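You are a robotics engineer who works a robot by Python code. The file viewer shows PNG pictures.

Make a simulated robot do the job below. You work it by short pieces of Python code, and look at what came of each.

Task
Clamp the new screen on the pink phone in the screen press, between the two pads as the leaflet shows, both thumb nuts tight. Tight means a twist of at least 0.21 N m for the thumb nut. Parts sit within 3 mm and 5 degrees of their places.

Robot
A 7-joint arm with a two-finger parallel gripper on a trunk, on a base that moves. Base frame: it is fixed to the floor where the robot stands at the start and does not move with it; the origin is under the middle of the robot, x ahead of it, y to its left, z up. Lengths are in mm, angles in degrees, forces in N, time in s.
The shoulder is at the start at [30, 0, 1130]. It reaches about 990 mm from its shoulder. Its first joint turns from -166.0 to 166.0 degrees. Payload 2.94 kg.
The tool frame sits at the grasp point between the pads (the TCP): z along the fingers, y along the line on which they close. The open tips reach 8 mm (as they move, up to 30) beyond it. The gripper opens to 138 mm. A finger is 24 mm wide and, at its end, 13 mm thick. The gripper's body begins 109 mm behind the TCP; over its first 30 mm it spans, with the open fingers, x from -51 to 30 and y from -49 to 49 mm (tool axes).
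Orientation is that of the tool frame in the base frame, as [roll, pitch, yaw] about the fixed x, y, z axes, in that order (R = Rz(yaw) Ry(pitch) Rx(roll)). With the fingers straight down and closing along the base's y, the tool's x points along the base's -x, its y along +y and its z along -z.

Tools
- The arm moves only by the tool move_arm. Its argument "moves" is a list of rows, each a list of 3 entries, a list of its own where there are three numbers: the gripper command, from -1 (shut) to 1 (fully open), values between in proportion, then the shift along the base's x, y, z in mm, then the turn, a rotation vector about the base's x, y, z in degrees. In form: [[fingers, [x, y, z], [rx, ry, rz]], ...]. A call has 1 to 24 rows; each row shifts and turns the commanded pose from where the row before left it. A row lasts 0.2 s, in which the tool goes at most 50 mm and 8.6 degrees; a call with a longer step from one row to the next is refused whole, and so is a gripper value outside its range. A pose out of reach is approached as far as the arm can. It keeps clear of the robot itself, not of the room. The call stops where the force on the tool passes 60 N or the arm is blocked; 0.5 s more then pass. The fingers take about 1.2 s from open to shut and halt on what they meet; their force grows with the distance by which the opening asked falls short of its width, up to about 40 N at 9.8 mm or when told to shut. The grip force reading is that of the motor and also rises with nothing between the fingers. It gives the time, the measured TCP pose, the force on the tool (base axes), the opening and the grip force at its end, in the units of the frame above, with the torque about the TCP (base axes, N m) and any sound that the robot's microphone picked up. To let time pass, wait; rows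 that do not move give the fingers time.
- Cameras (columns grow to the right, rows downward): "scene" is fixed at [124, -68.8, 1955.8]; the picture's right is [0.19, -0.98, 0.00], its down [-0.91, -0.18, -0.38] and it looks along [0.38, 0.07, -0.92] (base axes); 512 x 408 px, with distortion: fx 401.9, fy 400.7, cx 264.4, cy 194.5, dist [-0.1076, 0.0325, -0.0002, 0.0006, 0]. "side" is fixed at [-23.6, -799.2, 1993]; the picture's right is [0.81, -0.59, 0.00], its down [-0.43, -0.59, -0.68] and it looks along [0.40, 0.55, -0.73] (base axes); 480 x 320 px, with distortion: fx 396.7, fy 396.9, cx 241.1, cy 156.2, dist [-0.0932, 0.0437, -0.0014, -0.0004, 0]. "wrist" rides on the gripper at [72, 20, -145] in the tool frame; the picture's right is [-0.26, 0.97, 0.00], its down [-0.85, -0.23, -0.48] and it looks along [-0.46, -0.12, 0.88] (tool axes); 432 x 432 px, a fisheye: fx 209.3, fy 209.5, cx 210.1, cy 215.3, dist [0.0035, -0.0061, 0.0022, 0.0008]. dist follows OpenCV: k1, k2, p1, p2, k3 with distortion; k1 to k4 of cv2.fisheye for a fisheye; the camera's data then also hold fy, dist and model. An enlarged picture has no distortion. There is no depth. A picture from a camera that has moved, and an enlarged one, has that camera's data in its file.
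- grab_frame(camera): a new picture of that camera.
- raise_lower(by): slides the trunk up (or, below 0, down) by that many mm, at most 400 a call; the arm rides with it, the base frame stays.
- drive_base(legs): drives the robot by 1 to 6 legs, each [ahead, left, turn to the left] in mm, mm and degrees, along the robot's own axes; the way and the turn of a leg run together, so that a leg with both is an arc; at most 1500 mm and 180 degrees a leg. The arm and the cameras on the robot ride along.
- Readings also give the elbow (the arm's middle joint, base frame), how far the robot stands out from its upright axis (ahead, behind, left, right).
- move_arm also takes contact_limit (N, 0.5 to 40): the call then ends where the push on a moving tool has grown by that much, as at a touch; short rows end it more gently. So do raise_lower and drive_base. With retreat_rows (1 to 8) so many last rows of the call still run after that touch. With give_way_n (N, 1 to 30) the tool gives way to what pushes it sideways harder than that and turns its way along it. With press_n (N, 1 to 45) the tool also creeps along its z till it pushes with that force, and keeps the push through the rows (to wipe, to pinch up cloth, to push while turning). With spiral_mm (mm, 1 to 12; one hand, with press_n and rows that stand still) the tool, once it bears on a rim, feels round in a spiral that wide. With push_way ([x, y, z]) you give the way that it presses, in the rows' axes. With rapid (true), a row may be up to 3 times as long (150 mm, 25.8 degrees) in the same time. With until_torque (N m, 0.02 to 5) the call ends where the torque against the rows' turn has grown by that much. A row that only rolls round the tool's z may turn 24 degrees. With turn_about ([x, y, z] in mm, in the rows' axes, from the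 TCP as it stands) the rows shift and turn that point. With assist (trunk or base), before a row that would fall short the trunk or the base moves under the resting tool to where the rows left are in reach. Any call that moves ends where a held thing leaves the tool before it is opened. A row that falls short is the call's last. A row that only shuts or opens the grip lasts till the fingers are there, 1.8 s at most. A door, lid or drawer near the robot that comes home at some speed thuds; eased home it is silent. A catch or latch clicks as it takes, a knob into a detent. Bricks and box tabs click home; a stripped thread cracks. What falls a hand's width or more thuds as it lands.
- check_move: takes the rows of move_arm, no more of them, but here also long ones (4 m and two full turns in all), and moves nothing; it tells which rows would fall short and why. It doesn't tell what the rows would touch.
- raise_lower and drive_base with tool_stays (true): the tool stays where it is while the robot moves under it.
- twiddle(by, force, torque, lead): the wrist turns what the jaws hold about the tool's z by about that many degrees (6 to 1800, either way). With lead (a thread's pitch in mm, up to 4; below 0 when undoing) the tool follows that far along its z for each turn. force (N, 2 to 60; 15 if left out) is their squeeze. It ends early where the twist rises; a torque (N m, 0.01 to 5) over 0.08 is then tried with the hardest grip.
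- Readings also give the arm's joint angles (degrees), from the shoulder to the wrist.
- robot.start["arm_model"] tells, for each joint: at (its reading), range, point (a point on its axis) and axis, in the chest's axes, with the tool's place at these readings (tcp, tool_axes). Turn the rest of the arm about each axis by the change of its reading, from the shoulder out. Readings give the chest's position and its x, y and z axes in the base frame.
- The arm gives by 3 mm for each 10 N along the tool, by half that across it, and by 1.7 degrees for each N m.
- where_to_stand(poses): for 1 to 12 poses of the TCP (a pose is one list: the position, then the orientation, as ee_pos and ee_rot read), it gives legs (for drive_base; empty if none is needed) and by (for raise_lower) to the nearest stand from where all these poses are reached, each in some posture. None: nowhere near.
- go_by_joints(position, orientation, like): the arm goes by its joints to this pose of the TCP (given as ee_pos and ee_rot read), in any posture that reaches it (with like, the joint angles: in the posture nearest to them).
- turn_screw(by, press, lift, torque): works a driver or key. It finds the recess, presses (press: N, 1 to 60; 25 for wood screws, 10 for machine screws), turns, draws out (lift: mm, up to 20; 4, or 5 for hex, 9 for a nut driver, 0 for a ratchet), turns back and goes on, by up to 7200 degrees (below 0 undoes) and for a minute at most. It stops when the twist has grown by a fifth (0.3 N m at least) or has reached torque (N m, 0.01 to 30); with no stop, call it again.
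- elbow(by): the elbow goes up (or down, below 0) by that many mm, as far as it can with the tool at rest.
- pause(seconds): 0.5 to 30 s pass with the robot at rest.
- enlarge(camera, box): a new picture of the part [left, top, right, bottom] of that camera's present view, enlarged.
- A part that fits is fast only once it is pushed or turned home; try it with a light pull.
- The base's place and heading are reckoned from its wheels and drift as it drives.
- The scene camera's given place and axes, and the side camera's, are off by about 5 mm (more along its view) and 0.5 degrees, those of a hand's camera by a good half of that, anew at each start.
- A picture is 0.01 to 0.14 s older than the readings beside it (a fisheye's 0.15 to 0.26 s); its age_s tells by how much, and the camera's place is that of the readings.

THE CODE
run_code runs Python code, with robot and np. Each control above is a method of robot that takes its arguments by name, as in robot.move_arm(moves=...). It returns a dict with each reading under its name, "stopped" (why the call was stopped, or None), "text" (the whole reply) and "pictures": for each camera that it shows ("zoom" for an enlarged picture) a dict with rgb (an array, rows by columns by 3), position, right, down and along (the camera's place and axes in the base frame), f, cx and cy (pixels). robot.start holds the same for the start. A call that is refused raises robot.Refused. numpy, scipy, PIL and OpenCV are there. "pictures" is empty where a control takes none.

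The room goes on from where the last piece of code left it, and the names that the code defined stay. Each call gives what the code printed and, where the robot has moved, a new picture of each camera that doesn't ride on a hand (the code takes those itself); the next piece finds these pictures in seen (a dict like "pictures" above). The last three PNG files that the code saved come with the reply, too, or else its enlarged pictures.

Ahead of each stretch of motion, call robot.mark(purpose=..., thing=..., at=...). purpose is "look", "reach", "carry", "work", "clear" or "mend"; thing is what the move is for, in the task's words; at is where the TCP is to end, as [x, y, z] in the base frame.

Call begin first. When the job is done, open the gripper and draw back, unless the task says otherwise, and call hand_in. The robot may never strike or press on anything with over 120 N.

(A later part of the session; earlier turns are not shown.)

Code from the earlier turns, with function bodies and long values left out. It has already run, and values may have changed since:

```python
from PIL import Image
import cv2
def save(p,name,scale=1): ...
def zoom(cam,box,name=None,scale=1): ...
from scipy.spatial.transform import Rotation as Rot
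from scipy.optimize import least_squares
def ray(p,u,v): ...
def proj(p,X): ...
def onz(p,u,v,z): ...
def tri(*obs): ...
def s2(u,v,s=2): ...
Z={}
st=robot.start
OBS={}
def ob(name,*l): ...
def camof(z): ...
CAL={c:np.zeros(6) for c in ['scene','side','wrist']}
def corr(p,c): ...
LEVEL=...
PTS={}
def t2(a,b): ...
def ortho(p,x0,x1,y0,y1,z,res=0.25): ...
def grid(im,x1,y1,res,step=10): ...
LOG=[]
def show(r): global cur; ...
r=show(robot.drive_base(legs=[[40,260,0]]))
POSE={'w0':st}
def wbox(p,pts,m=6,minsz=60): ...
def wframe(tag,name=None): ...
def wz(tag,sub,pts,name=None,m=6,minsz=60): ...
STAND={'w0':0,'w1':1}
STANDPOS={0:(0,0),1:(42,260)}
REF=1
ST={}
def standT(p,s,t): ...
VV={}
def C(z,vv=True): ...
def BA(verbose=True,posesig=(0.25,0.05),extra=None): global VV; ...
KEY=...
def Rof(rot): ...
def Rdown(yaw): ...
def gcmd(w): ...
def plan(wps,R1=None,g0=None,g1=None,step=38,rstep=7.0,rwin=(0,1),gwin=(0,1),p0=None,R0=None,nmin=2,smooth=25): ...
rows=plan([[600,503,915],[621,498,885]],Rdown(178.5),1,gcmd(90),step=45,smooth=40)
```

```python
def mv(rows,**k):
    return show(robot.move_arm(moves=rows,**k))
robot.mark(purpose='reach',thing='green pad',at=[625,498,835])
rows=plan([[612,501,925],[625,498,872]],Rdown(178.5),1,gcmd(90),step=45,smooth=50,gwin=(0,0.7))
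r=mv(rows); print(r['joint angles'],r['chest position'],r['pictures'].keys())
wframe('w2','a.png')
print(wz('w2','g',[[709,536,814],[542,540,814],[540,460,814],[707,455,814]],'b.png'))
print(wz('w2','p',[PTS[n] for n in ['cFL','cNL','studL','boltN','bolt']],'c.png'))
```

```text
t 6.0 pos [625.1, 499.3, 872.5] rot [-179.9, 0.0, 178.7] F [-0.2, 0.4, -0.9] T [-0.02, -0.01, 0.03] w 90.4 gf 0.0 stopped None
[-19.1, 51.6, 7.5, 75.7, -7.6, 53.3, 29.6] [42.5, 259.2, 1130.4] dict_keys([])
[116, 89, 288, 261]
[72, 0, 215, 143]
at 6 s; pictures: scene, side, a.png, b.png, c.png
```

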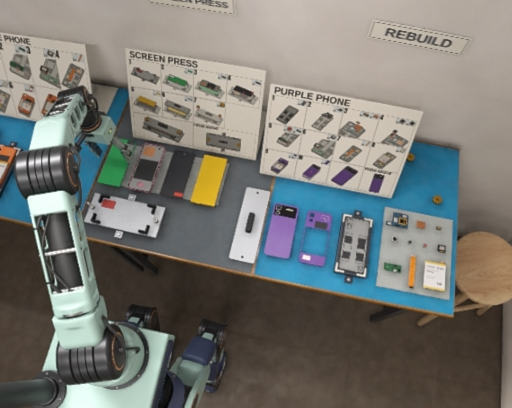

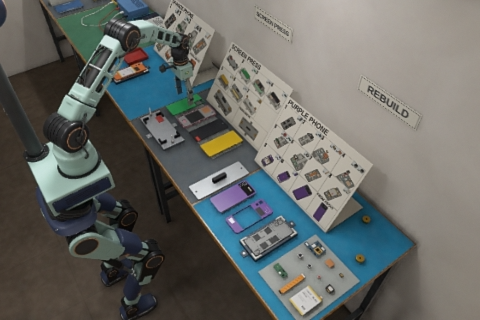

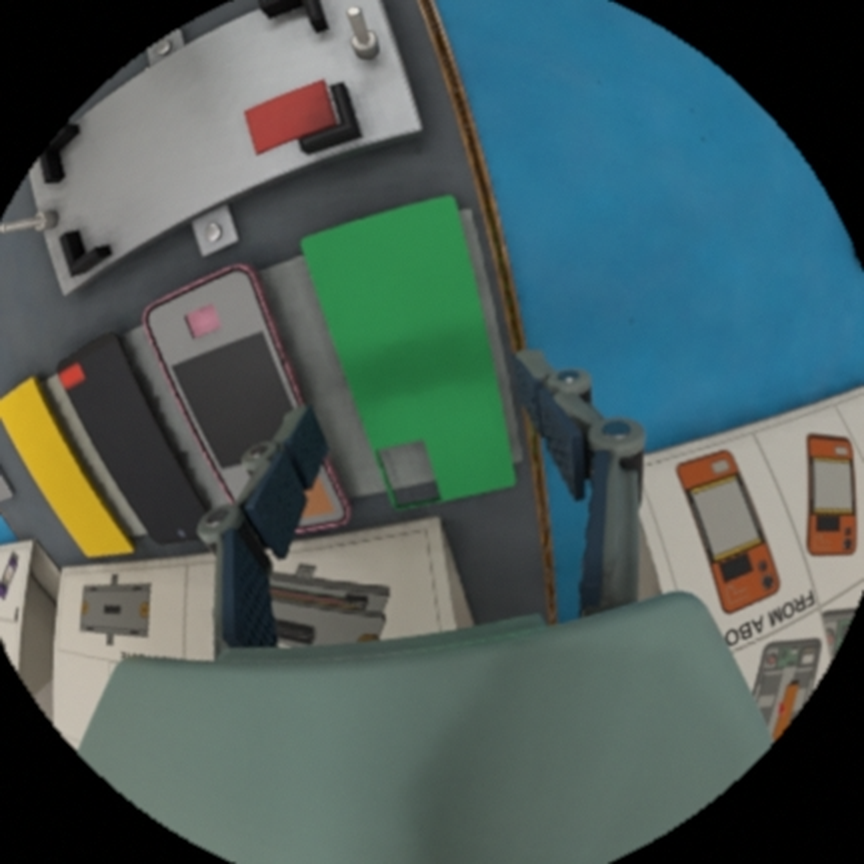

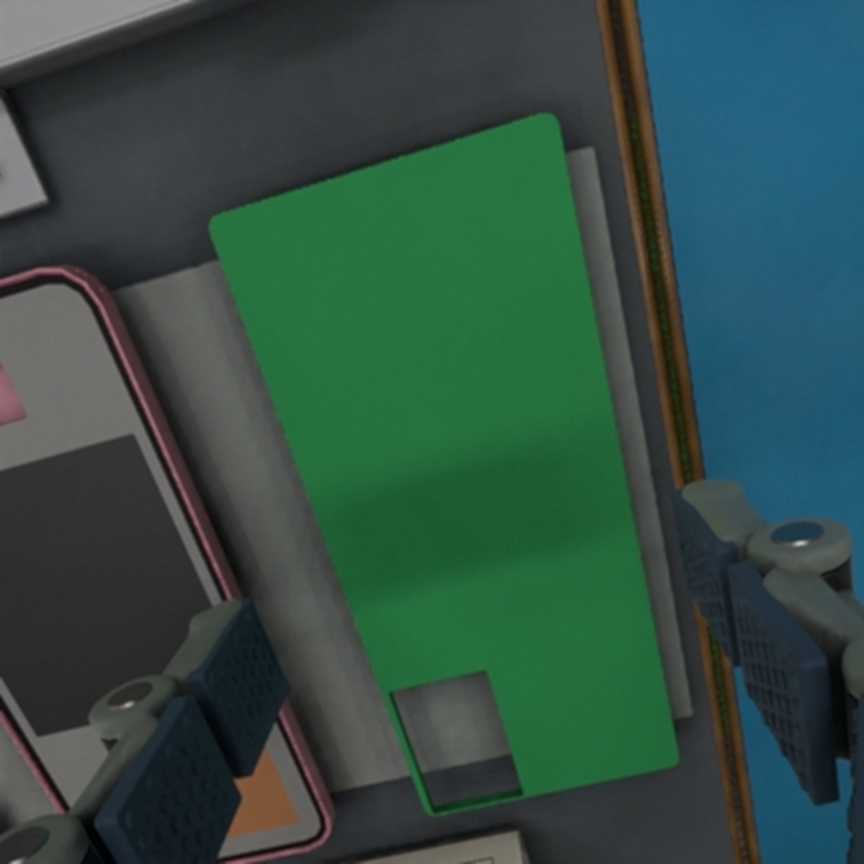

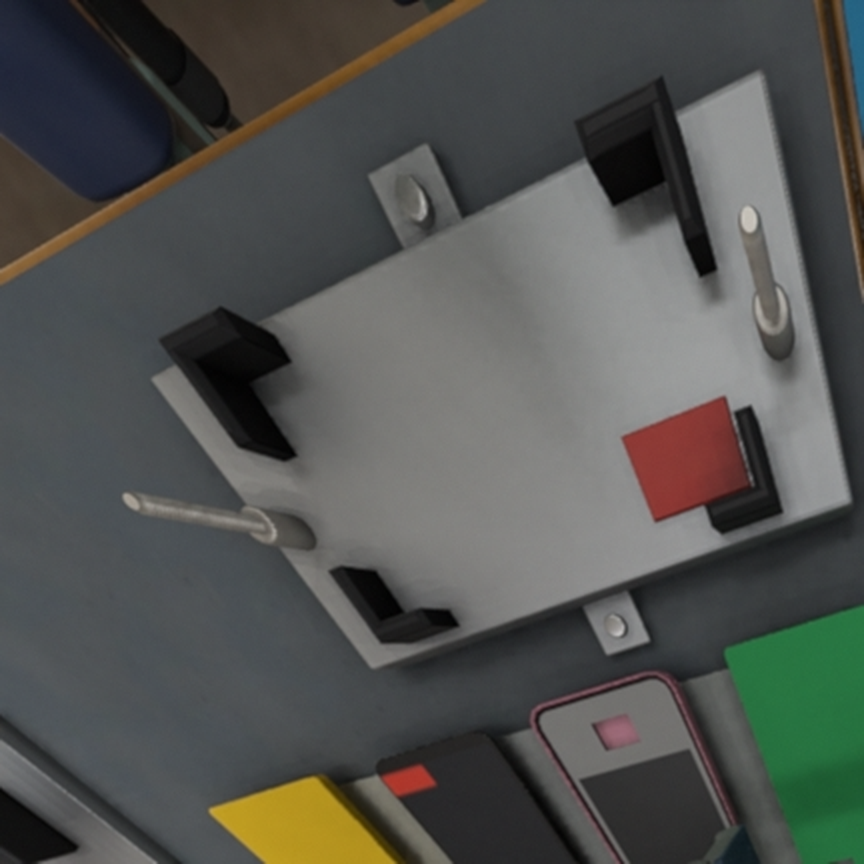

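```python
for n,uv in dict(cNR=(152,379),cNL=(763,70),cFL=(851,502),cFR=(373,668),bolt=(615,625),studL=(749,219),studR=(131,500),red2=(655,522),red3=(622,437),red4=(725,396),bat4=(664,757),bat3=(580,780),tab1=(438,785),tab2=(421,764)).items(): ob(n,('w2_p',*uv))
for n,uv in dict(gw1=(487,670),bat4=(134,434),rackNL=(594,147),rackFL=(693,716),or1=(300,822)).items(): ob(n,('w2_g',*uv))
ob('rackNL',('w1_gp',715,166)); ob('rackFL',('w1_gp',814,545),('w0_gp',723,509))
LEVEL[7]=['rackNR','rackFR','rackNL','rackFL']
BA(KEY+['rackNL','rackFL'])
T=np.array(cur['ee_pos']);Rt=Rof(cur['ee_rot'])
def tool2w(q,r=None):
    r=cur if r is None else r
    return np.array(r['ee_pos'])+Rof(r['ee_rot']).apply(np.array(q,float))
def w2tool(X,r=None):
    r=cur if r is None else r
    return Rof(r['ee_rot']).inv().apply(np.array(X,float)-np.array(r['ee_pos']))
print(wz('w2','fL',[tool2w([0,45,20])],'a.png',minsz=72))
print(wz('w2','fR',[tool2w([0,-45,20])],'b.png',minsz=72))
uv=proj(C('sd_all'),tool2w([0,0,0])); print(uv)
Z['sd_f2']=zoom('side',[int(uv[0]-40),int(uv[1]-30),int(uv[0]+40),int(uv[1]+24)],'c.png',2)
```

```text
cost 158.18039381659247 239
scene [ 0.79 -7.53  0.44  0.05  0.58  0.  ] [2.56 2.78 2.77 0.1  0.11 0.11]
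side [ 5.41 -2.6  -1.34 -0.12  0.38 -0.43] [3.47 2.88 3.19 0.09 0.11 0.1 ]
wrist [-0.23 -1.77 -0.11  0.12  0.04 -0.49] [1.84 2.12 2.63 0.07 0.06 0.12]
w0 [ 0.    0.06 -0.1  -0.04  0.03  0.02]
w1 [ 0.14 -0.1   0.12  0.05  0.02  0.01]
w2 [-0.15  0.02 -0.02  0.   -0.05 -0.05]
stand 0 [ 2.43  1.48 -0.07  0.16  0.02 -0.02]
  big bat4 w2_p [12.85 -3.75]
studL [457.74 522.49 856.38] [2.29 1.91 2.56]
studR [452.97 314.24 856.5 ] [2.22 1.88 2.55]
red3 [465.76 457.52 813.48] [2.28 1.9  2.58]
cFR [502.03 300.2  812.95] [2.24 1.9  2.58]
cNR [403.99 302.2  812.94] [2.23 1.88 2.58]
cFL [507.15 534.29 813.11] [2.32 1.92 2.58]
bat1 [649.28 427.67 816.99] [2.32 1.95 2.6 ]
bat3 [576.8  366.06 817.  ] [2.27 1.92 2.6 ]
gw1 [663.74 490.99 813.63] [2.36 1.96 2.64]
cNL [409.37 536.33 813.02] [2.31 1.92 2.58]
scam [693.37 291.69 812.54] [2.32 1.97 2.6 ]
tab1 [558.11 286.02 812.58] [2.25 1.91 2.59]
rackNR [542.22 146.38 802.81] [2.26 1.93 2.61]
holeF [606.7   33.06 807.77] [2.34 2.01 2.66]
holeN [397.7   37.91 807.75] [2.26 1.95 2.65]
nutF [ 823.79 -431.11  817.45] [2.79 2.45 2.86]
nutN [ 688.49 -525.39  817.41] [2.8  2.44 2.86]
rackNL [551.4  546.8  802.84] [2.32 1.93 2.61]
rackFL [700.89 543.4  802.78] [2.42 1.99 2.61]
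[224, 155, 296, 227]
[125, 178, 197, 250]
[184.24  94.15]
at 6 s; pictures: a.png, b.png, c.png
```

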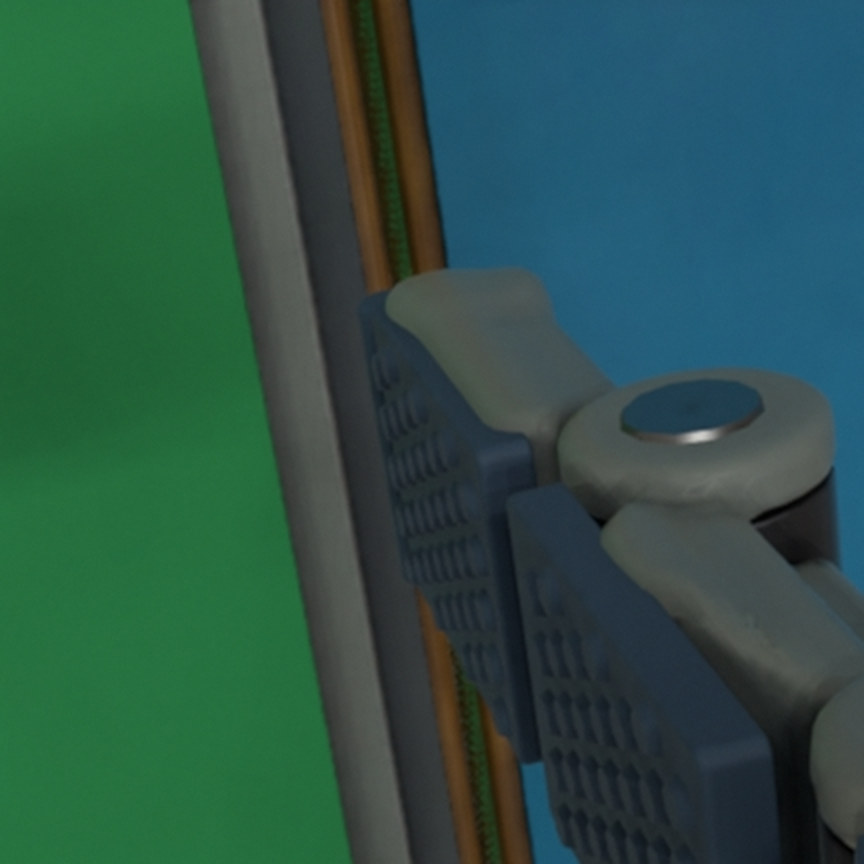

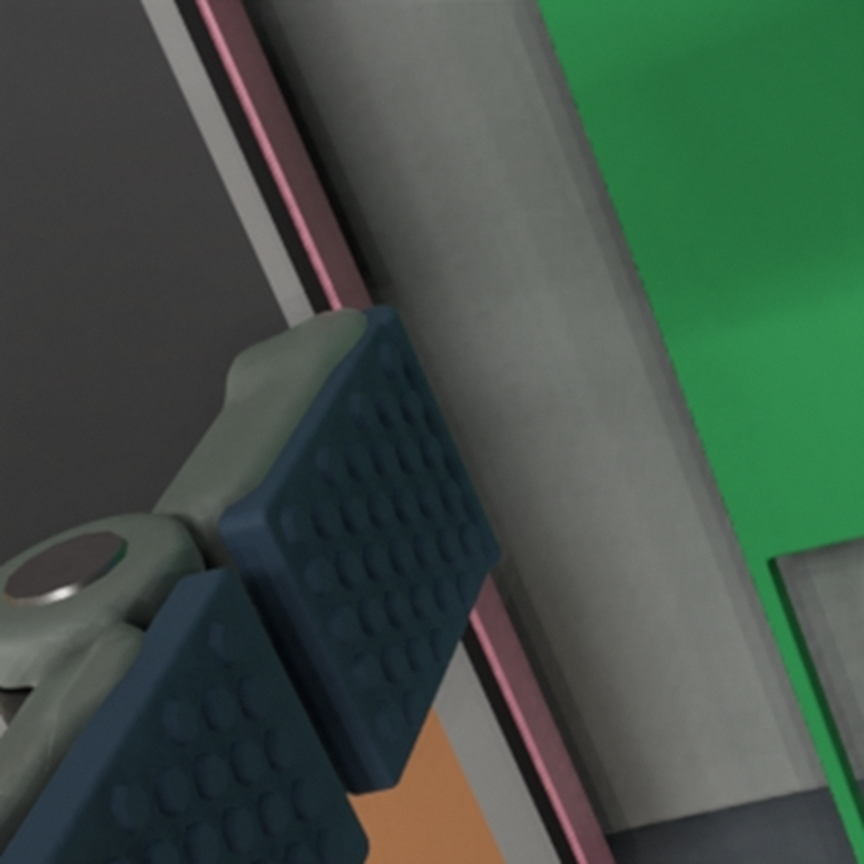

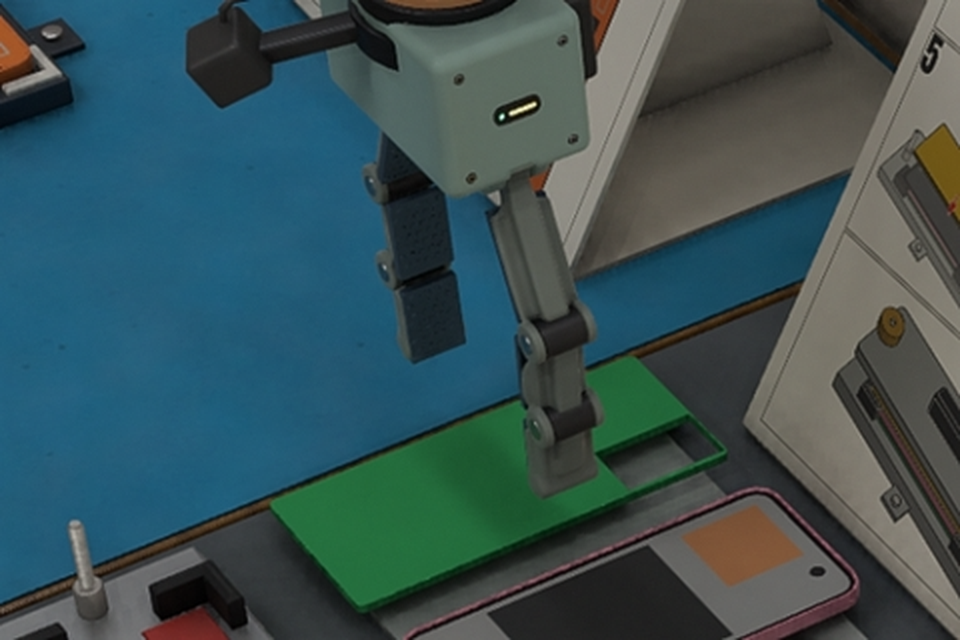

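```python
del OBS['bat4']['w2_p']
BA(KEY+['rackNL','rackFL'])
def intool(z,u,v,axis,val,r=None):
    r=POSE[z.split('_')[0]] if r is None else r
    o,d=ray(C(z),*s2(u,v)); o=w2tool(o,r); d=Rof(r['ee_rot']).inv().apply(d)
    return o+d*(val-o[axis])/d[axis]
for z,u,v,y in [('w2_fL',361,298,45.2),('w2_fL',404,586,45.2),('w2_fR',394,307,-45.2),('w2_fR',501,555,-45.2)]:
    print(z,intool(z,u,v,1,y),intool(z,u,v,0,12 if v<400 else -12))
for u,v in[(416,361),(466,343)]: print(intool('sd_f2',u,v,1,45.2,cur))
print(w2tool(tri((C('sd_f2'),*s2(416,361)),(C('w2_fL'),*s2(361,298)))[0]), w2tool(tri((C('sd_f2'),*s2(466,343)),(C('w2_fL'),*s2(404,586)))[0]))
Image.fromarray(grid(ortho(C('w2_g'),530,720,440,555,PTS['gw1'][2],0.2),720,555,0.2)).save('a.png')
Image.fromarray(grid(ortho(C('w2_p'),380,530,285,550,PTS['cFL'][2],0.25),530,550,0.25)).save('b.png')
```

```text
cost 98.72667376858095 237
scene [ 0.84 -7.51  0.49  0.05  0.57  0.  ] [2.56 2.78 2.77 0.1  0.11 0.11]
side [ 5.44 -2.56 -1.28 -0.12  0.37 -0.43] [3.47 2.88 3.19 0.09 0.11 0.1 ]
wrist [-0.22 -1.77 -0.14  0.13  0.04 -0.49] [1.84 2.12 2.63 0.07 0.06 0.12]
w0 [ 0.    0.05 -0.1  -0.04  0.03  0.02]
w1 [ 0.14 -0.1   0.12  0.04  0.02  0.01]
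w2 [-0.15  0.02 -0.02  0.   -0.05 -0.04]
stand 0 [ 2.44  1.47 -0.07  0.16  0.02 -0.02]
studL [457.67 522.55 856.37] [2.29 1.9  2.56]
studR [452.89 314.29 856.49] [2.22 1.87 2.55]
red3 [465.69 457.59 813.47] [2.28 1.9  2.58]
cFR [501.95 300.27 812.94] [2.24 1.9  2.58]
cNR [403.92 302.27 812.93] [2.23 1.88 2.58]
cFL [507.08 534.36 813.09] [2.32 1.92 2.58]
bat1 [649.22 427.75 816.93] [2.32 1.95 2.6 ]
bat3 [576.73 366.13 816.95] [2.27 1.92 2.6 ]
gw1 [663.67 491.05 813.61] [2.36 1.96 2.64]
cNL [409.3  536.41 813.01] [2.31 1.92 2.58]
scam [693.29 291.76 812.49] [2.32 1.97 2.6 ]
tab1 [558.03 286.09 812.54] [2.25 1.91 2.59]
rackNR [542.14 146.45 802.74] [2.26 1.93 2.61]
holeF [606.61  33.13 807.71] [2.34 2.01 2.65]
holeN [397.62  37.99 807.69] [2.26 1.95 2.65]
nutF [ 823.7  -431.04  817.31] [2.79 2.44 2.85]
nutN [ 688.4  -525.32  817.27] [2.8  2.44 2.85]
rackNL [551.36 546.87 802.77] [2.32 1.93 2.61]
rackFL [700.87 543.47 802.71] [2.42 1.99 2.61]
w2_fL [ 9.09 45.2  30.02] [12.   44.11 22.07]
w2_fL [-18.11  45.2   32.49] [-12.    43.59  20.62]
w2_fR [ 12.54 -45.2   18.57] [ 12.   -45.79  20.01]
w2_fR [-10.62 -45.2   18.66] [-12.   -46.3   21.35]
[ 9.3 45.2 25.8]
[-13.1   45.2   26.66]
[10.19 44.5  25.33] [-13.46  44.21  25.43]
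at 6 s; pictures: a.png, b.png
```

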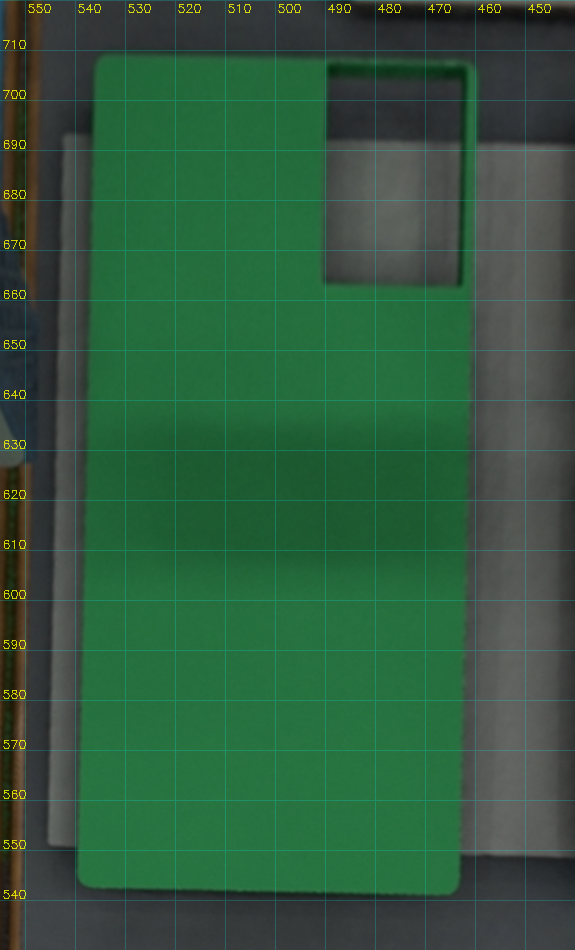

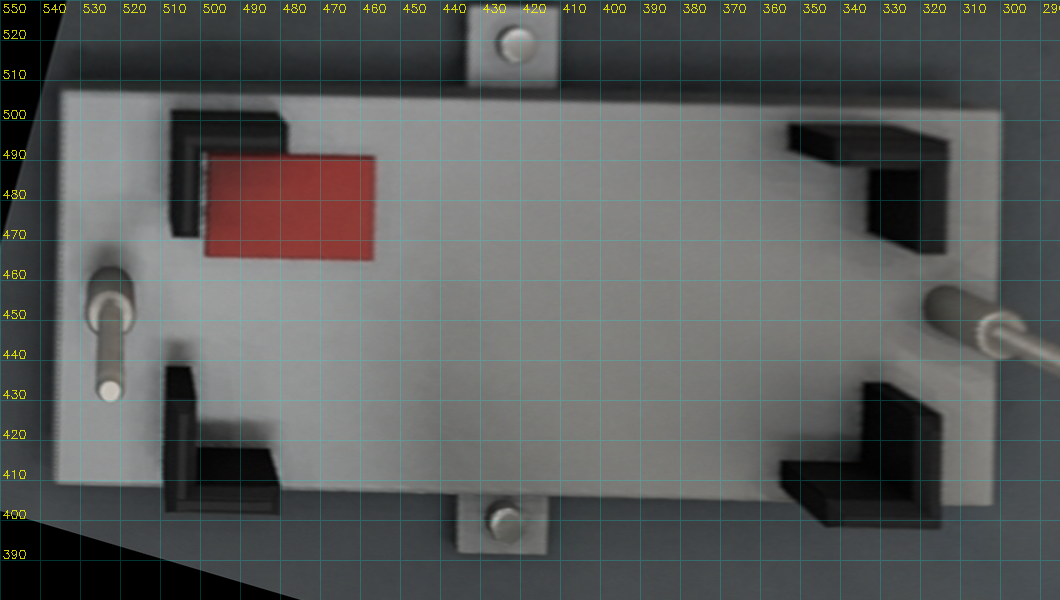

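```python
ob('tLp',('sd_f2',416,361),('w2_fL',361,298)); ob('tLm',('sd_f2',466,343),('w2_fL',404,586))
TOOLOBS=[('w2_fR',394,307,(11.7,-45.2,None)),('w2_fR',501,555,(-11.7,-45.2,None))]
uv=proj(C('sc_all'),tool2w([0,0,0])); print(uv)
Z['sc_f2']=zoom('scene',[int(uv[0]-40),int(uv[1]-35),int(uv[0]+45),int(uv[1]+33)],'a.png',2)
# draw predicted tip corners for the fully open fingers (known: 8 mm past the TCP)
def draw(z,pts,name,s=2,col=(255,255,0),lines=None):
    im=cv2.resize(Z[z]['rgb'].astype(np.uint8),None,fx=s,fy=s,interpolation=cv2.INTER_CUBIC)
    uv=(proj(C(z),np.array(pts,float))+0.5)*s-0.5
    for u,v in uv: cv2.drawMarker(im,(int(round(u)),int(round(v))),col,cv2.MARKER_CROSS,9,1)
    Image.fromarray(im).save(name); return uv
print(draw('w0_press',[tool2w([x,68.8,8],POSE['w0']) for x in(12,-12)],'b.png'))
print(draw('w1_press',[tool2w([x,-68.8,8],POSE['w1']) for x in(12,-12)],'c.png'))
```

```text
[111.33 152.89]
[[702.52 261.78]
 [719.25 485.19]]
[[200.11 530.57]
 [289.5  704.03]]
at 6 s; pictures: a.png, b.png, c.png
```

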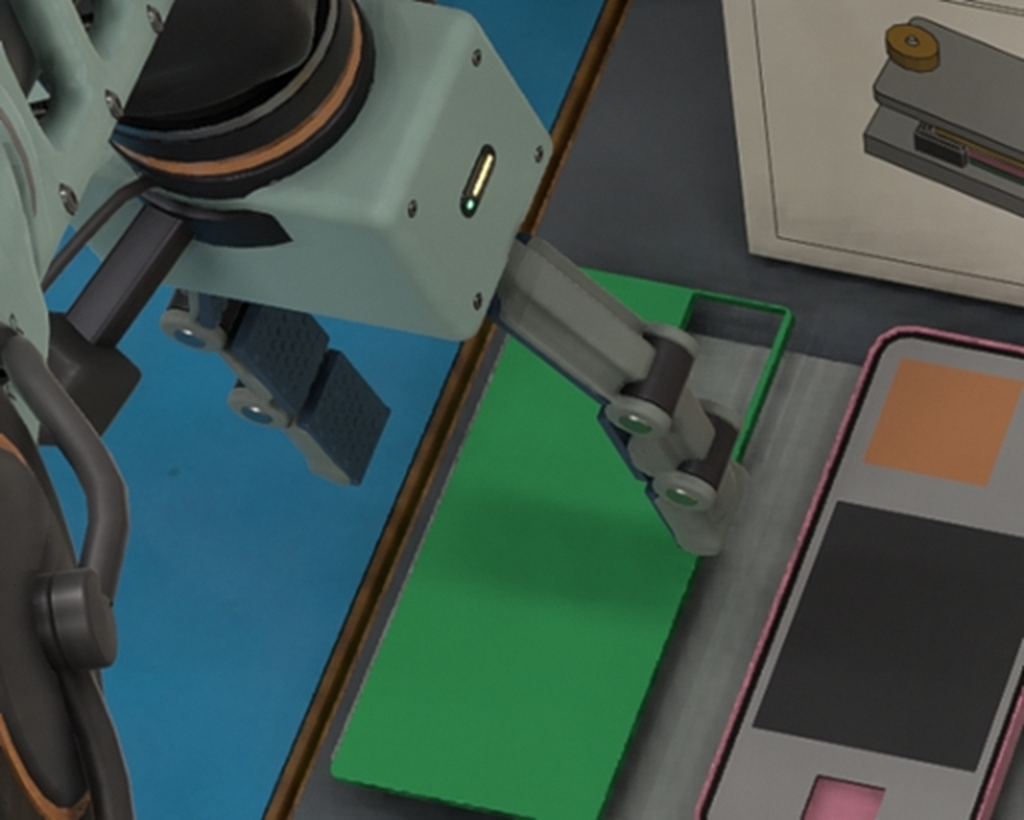

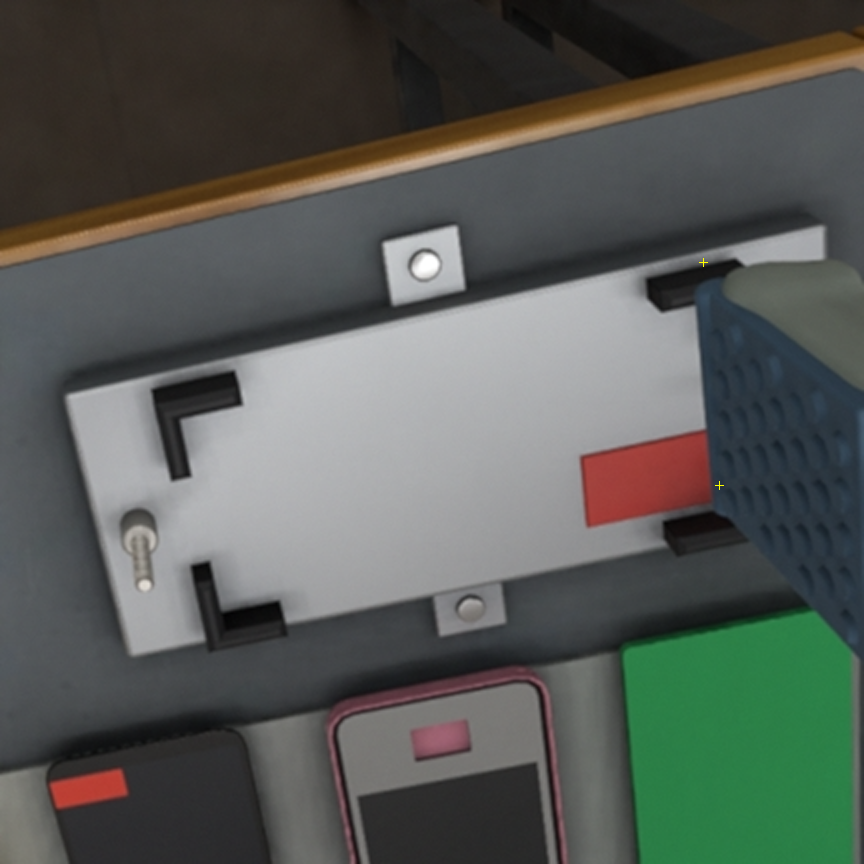

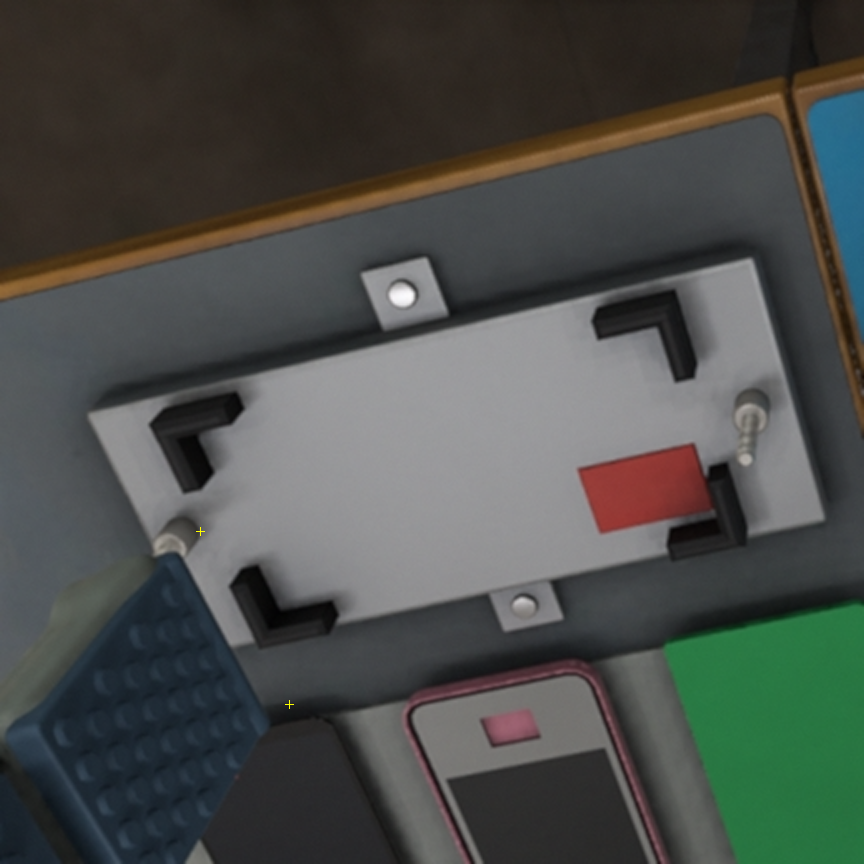

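```python
Z['w1_fake']=dict(Z['w0_press']); 
for k in('position','right','down','along'): Z['w1_fake'][k]=Z['w1_press'][k]
ob('tLp',('sc_f2',358,485)); ob('tLm',('sc_f2',390,411))
ob('tRp',('w2_fR',394,307)); ob('tRm',('w2_fR',501,555))
ob('oLp',('w1_fake',695,286)); ob('oLm',('w1_fake',715,513)); ob('oRp',('w1_press',179,552)); ob('oRm',('w1_press',271,724))
TP={'tLp':('w2',1,1),'tLm':('w2',-1,1),'tRp':('w2',1,-1),'tRm':('w2',-1,-1),'oLp':('w1',1,1),'oLm':('w1',-1,1),'oRp':('w1',1,-1),'oRm':('w1',-1,-1)}
for n,(v,sx,sy) in TP.items():
    PTS[n]=tool2w([12*sx,sy*POSE[v]['grip_width']/2,8 if v=='w1' else 24],POSE[v])
    if len(OBS[n])==1: # duplicate so that it enters the fit
        z=list(OBS[n])[0]; Z[z+'b']=Z[z]; OBS[n][z+'b']=OBS[n][z]
def extra(P):
    out=[]; zs={'w1':[],'w2':[]}; dy=[]; dx=[]
    for n,(v,sx,sy) in TP.items():
        q=w2tool(P[n],POSE[v]); dx.append(q[0]*sx-12); dy.append(q[1]*sy-POSE[v]['grip_width']/2); zs[v].append(q[2])
    dx=np.array(dx);dy=np.array(dy)
    out+=list((dx-dx.mean())/0.2)+[dx.mean()/0.4]+list((dy-dy.mean())/0.25)+[dy.mean()/0.6]
    for v in zs: a=np.array(zs[v]); out+=list((a-a.mean())/0.3)
    out.append((np.mean(zs['w1'])-8)/0.7)
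    return np.array(out)
BA(KEY+['rackNL','rackFL'],extra=extra)
for n,(v,sx,sy) in TP.items(): print(n,w2tool(PTS[n],POSE[v]))
```

```text
cost 124.79201379730907 276
scene [-0.86 -6.1   2.67  0.03  0.55  0.08] [2.11 2.17 1.75 0.1  0.09 0.07]
side [ 3.14 -0.71  1.79 -0.08  0.37 -0.36] [2.67 2.44 2.42 0.08 0.08 0.07]
wrist [ 0.93 -3.75  0.87  0.16  0.03 -0.43] [0.25 0.4  0.84 0.06 0.05 0.07]
w0 [ 0.    0.06 -0.1  -0.04  0.03  0.01]
w1 [0.12 0.04 0.25 0.03 0.04 0.02]
w2 [-0.11 -0.14 -0.12  0.02 -0.07 -0.06]
stand 0 [ 2.47  2.   -0.08  0.17  0.02 -0.02]
  big tLm sc_f2 [ 0.53 -2.1 ]
  big tLp sd_f2 [-1.71  0.27]
  big tLm sd_f2 [ 0.82 -1.82]
studL [456.68 524.26 854.88] [0.32 0.28 0.9 ]
studR [451.7  316.17 854.91] [0.4  0.36 0.9 ]
red3 [464.59 459.36 812.04] [0.33 0.28 0.9 ]
cFR [500.65 302.11 811.45] [0.42 0.36 0.92]
cNR [402.72 304.24 811.42] [0.43 0.38 0.9 ]
cFL [506.01 536.   811.69] [0.32 0.25 0.9 ]
bat1 [647.93 429.35 815.4 ] [0.37 0.27 0.93]
bat3 [575.44 367.87 815.41] [0.35 0.29 0.92]
gw1 [662.36 492.58 812.14] [0.37 0.24 0.97]
cNL [408.33 538.15 811.6 ] [0.36 0.31 0.89]
scam [691.83 293.43 810.87] [0.47 0.35 0.95]
tab1 [556.69 287.9  810.93] [0.43 0.35 0.94]
rackNR [540.63 148.37 801.16] [0.59 0.48 1.  ]
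holeF [604.97  35.08 805.89] [0.78 0.64 1.24]
holeN [396.18  40.17 805.87] [0.73 0.66 1.24]
nutF [ 821.39 -428.94  815.04] [1.39 1.18 1.76]
nutN [ 686.1 -523.   815. ] [1.41 1.27 1.76]
rackNL [550.21 548.43 801.23] [0.32 0.25 1.  ]
rackFL [699.58 544.9  801.16] [0.51 0.27 1.  ]
tLp [12.33 45.89 26.1 ]
tLm [-12.27  45.53  25.67]
tRp [ 11.89 -45.81  25.64]
tRm [-12.07 -45.86  25.85]
oLp [12.38 69.46  8.01]
oLm [-12.13  69.6    7.75]
oRp [ 11.92 -69.43   7.63]
oRm [-12.08 -69.44   7.87]
at 6 s; pictures: none, as the robot has not moved
```

```python
def ext(w): return 30-(57-np.sqrt(57**2-(w/2-23.8)**2))
from scipy.ndimage import map_coordinates, gaussian_filter1d
def samp(p,X):
    uv=proj(p,X); im=p['rgb'].astype(float)
    ok=(uv[...,0]>1)&(uv[...,0]<im.shape[1]-2)&(uv[...,1]>1)&(uv[...,1]<im.shape[0]-2)
    return np.stack([map_coordinates(im[...,c],[uv[...,1],uv[...,0]],order=1,mode='nearest') for c in range(3)],-1),ok
def fitrect(p,c,yaw,L,W,z,rng=2.5,margin=12,score=None,fix=None,sides=(0,1,2,3),tilt=None,name=None,tl=None):
    """edges of a level rectangle; long axis along yaw. returns cx,cy,yaw,L,W"""
    c=np.array(c,float)
    for it in range(2):
        a=np.radians(yaw);e=np.array([np.cos(a),np.sin(a)]);n=np.array([-e[1],e[0]])
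        pts=[];sid=[]
        for s,(nn,tt,h,hl) in enumerate([(e,n,L/2,W/2),(-e,n,L/2,W/2),(n,e,W/2,L/2),(-n,e,W/2,L/2)]):
            if s not in sides: continue
            for t in np.arange(-hl+margin,hl-margin+.1,3.):
                if tl and not tl(s,t): continue
                d=np.arange(-rng,rng+.01,0.05)
                XY=c+tt*t+nn*(h+d[:,None]); v,ok=samp(p,np.c_[XY,np.full(len(d),z)])
                if not ok.all(): continue
                if score: g=-gaussian_filter1d(score(v),4,order=1)
                else: g=np.linalg.norm(gaussian_filter1d(v,4,axis=0,order=1),axis=1)
                i=int(np.argmax(g))
                if 2<i<len(d)-3: pts.append(XY[i]); sid.append(s)
        pts=np.array(pts);sid=np.array(sid)
        def res(x):
            a=np.radians(x[2]);e=np.array([np.cos(a),np.sin(a)]);n=np.array([-e[1],e[0]])
            q=pts-x[:2];u=q@e;v=q@n
            r=np.choose(sid,[u-x[3]/2,-u-x[3]/2,v-x[4]/2,-v-x[4]/2])
            pr=[(x[3]-L0)*wl,(x[4]-W0)*wl,(x[0]-c[0])*1e-3,(x[1]-c[1])*1e-3]
            return np.r_[r,pr]
        if it==0: L0,W0=L,W; wl=10 if fix else 0.01
        s=least_squares(res,[*c,yaw,L,W],loss='cauchy',f_scale=0.2); x=s.x
        c=x[:2];yaw=x[2];L=x[3];W=x[4];rng=min(rng,1.5)
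    r=res(x)[:-4]
    print('rect',x,'n',[int((np.abs(r[sid==k])<0.3).sum()) for k in range(4)],'of',[int((sid==k).sum()) for k in range(4)])
    if name:
        im=cv2.resize(p['rgb'].astype(np.uint8),None,fx=2,fy=2,interpolation=cv2.INTER_CUBIC)
        for u,v in (proj(p,np.c_[pts,np.full(len(pts),z)])+0.5)*2-0.5: cv2.circle(im,(int(round(u)),int(round(v))),1,(255,0,255),-1)
        Image.fromarray(im).save(name)
    return x
gsc=lambda v: v[:,1]-0.5*(v[:,0]+v[:,2])
G=fitrect(C('w2_g'),[623.9,501.4],-1.3,166,76.3,PTS['gw1'][2],score=gsc,name='a.png')
fitrect(C('sc_gp'),[623.9,501.4],-1.3,166,76.3,PTS['gw1'][2],score=gsc)
fitrect(C('w1_gp'),[623.9,501.4],-1.3,166,76.3,PTS['gw1'][2],score=gsc)
PC=(PTS['studL']+PTS['studR'])/2; d=PTS['studL']-PTS['studR']; print(PC,np.degrees(np.arctan2(d[1],d[0])),np.linalg.norm(d),np.mean([PTS[n] for n in['cFR','cNR','cFL','cNL']],0))
```

```text
rect [623.81 501.23  -1.31 166.53  76.27] n [18, 18, 48, 48] of [18, 18, 48, 48]
rect [623.91 501.73  -1.34 167.13  76.34] n [18, 17, 48, 43] of [18, 18, 48, 48]
rect [623.92 501.12  -1.28 166.76  76.33] n [16, 10, 48, 48] of [18, 18, 48, 48]
[454.19 420.21 854.9 ] 88.62789672262731 208.1467832603464 [454.43 420.13 811.54]
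at 6 s; pictures: a.png
```

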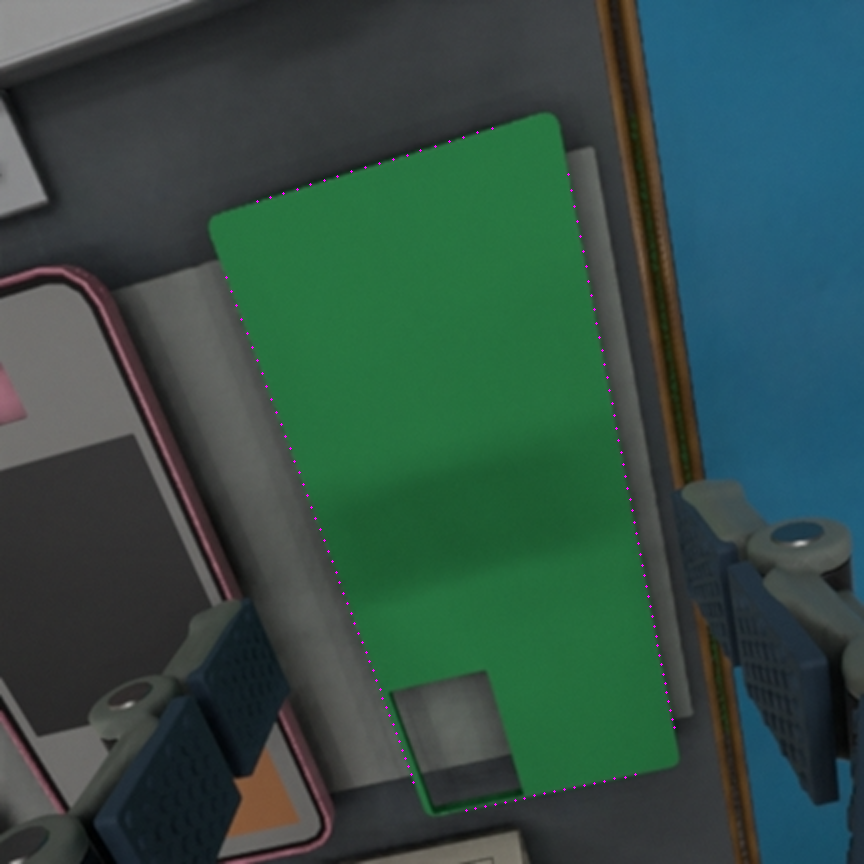

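```python
robot.mark(purpose='reach',thing='green pad',at=[623.8,501.2,835.8])
rows=plan([[623.8,501.2,835.8]],Rdown(178.69),gcmd(90),step=14)
r=mv(rows)
err=np.array([623.8,501.2,835.8])-r['ee_pos']; print(err)
if np.abs(err).max()<1.5:
    r=mv([[gcmd(70.5),[0,0,0],[0,0,0]]])
wframe('w3','a.png')
print(wz('w3','g',[[709,540,812],[540,542,812],[538,461,812],[707,458,812]],'b.png'))
uv=proj(C('sd_all'),tool2w([0,0,25]))
Z['sd_f3']=zoom('side',[int(uv[0]-40),int(uv[1]-30),int(uv[0]+40),int(uv[1]+24)],'c.png',2)
```

```text
t 7.2 pos [624.2, 501.4, 836.0] rot [-179.9, 0.0, 178.7] F [0.4, -0.5, 0.2] T [0.02, 0.06, 0.01] w 90.4 gf 0.1 stopped None
[-0.4 -0.2 -0.2]
t 7.9 pos [624.3, 501.2, 836.1] rot [179.7, 0.0, 178.7] F [0.3, -1.3, 1.7] T [-0.01, -0.01, 0.01] w 75.9 gf 18.5 stopped None
[102, 89, 297, 284]
at 8 s; pictures: scene, side, a.png, b.png, c.png
```

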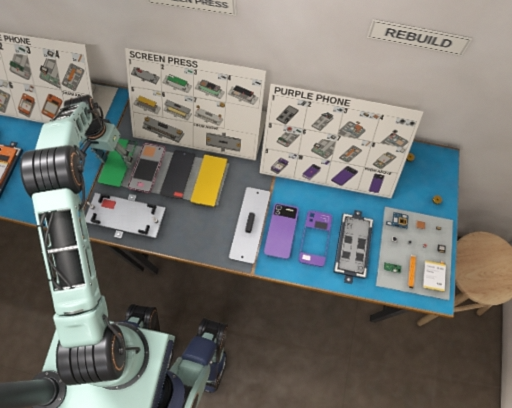

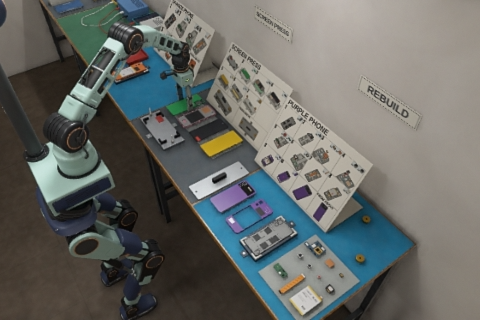

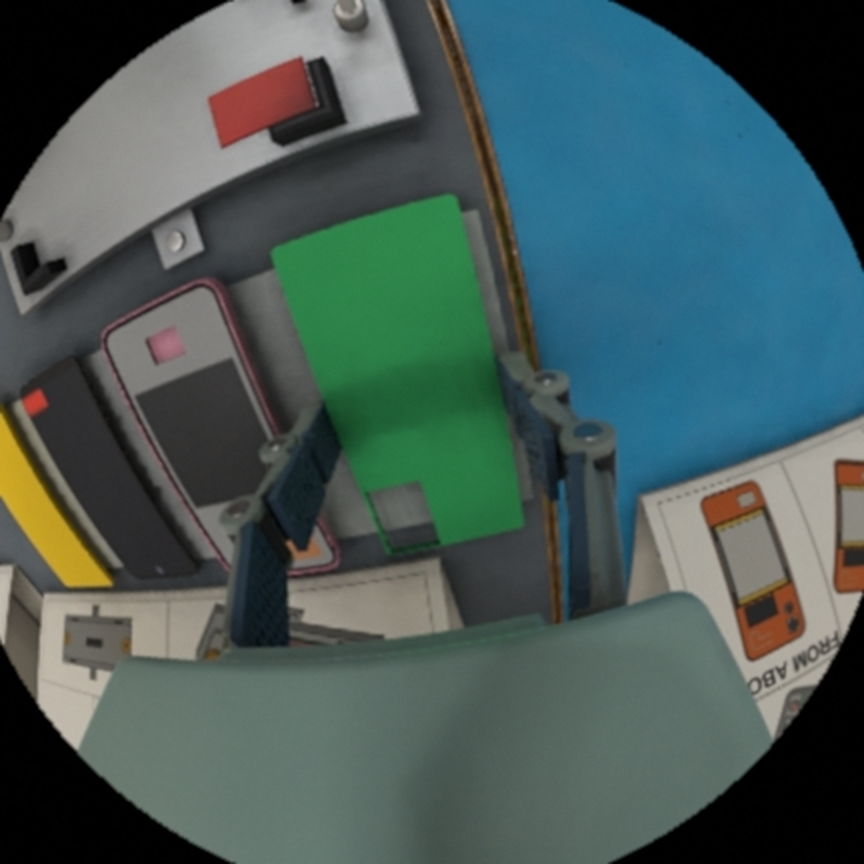

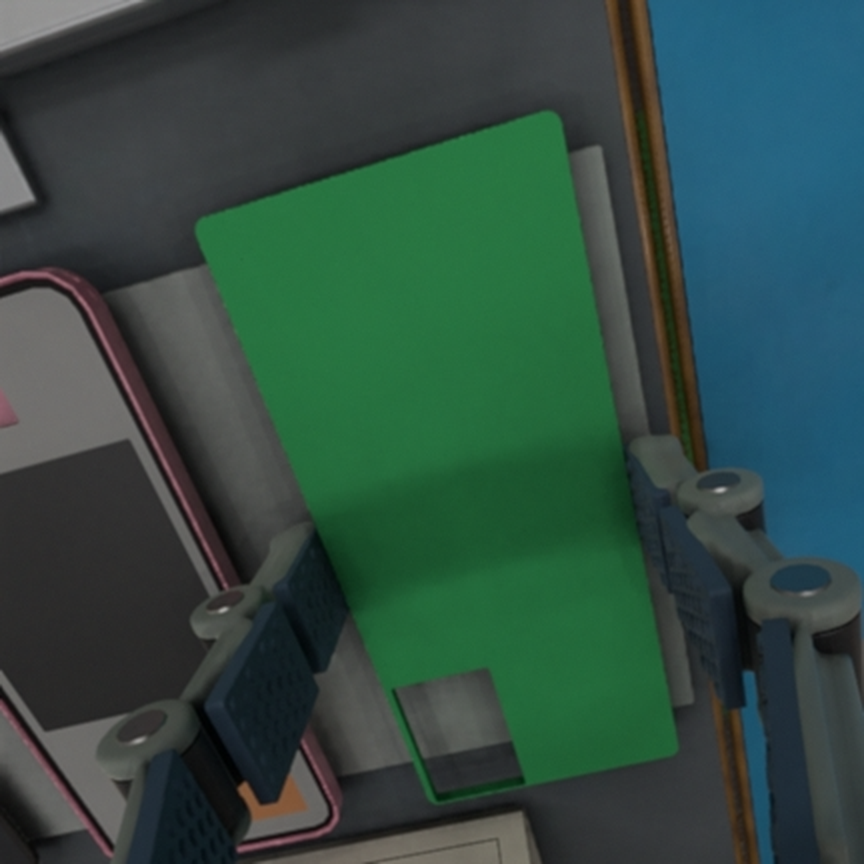

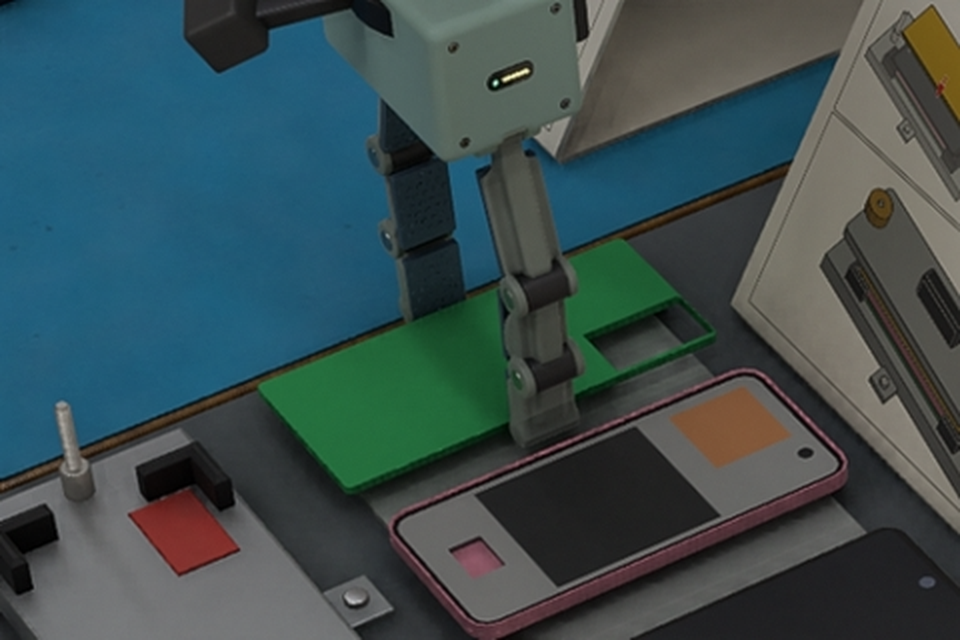

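```python
G3=fitrect(C('w3_g'),G[:2],G[2],166.5,76.3,PTS['gw1'][2],score=gsc)
held=w2tool([G3[0],G3[1],PTS['gw1'][2]]); print('in tool',held)
PYAW=88.63; PC=np.array([454.3,420.2])
robot.mark(purpose='carry',thing='green pad',at=[454.3,420.2,840])
GG=gcmd(70.5)
rows=plan([[622,500,905],[454.3,420.2,905],[454.3,420.2,864]],Rdown(PYAW+180),GG,step=32,rwin=(0.15,0.82),smooth=45,rstep=8)
print(len(rows),robot.check_move(moves=rows)['text'])
r=mv(rows); print(r['joint angles'])
wframe('w4','a.png')
print(wz('w4','L',[PTS[n] for n in['cFL','cNL','studL']]+[[454,470,812]],'b.png'))
print(wz('w4','R',[PTS[n] for n in['cFR','cNR','studR']]+[[454,370,812]],'c.png'))
```

```text
rect [623.4  499.34  -1.12 167.42  76.95] n [14, 18, 48, 48] of [18, 18, 48, 48]
in tool [ 0.86 -2.01 23.95]
20 every row is in reach
t 12.4 pos [454.4, 420.6, 863.7] rot [-179.9, 0.1, -91.6] F [0.3, 0.4, -0.5] T [-0.04, -0.01, -0.01] w 75.9 gf 18.0 stopped None
[-0.4, 33.0, 26.4, 120.3, -26.9, 32.2, -42.3]
[191, 220, 276, 304]
[120, 46, 234, 160]
at 12 s; pictures: scene, side, a.png, b.png, c.png
```

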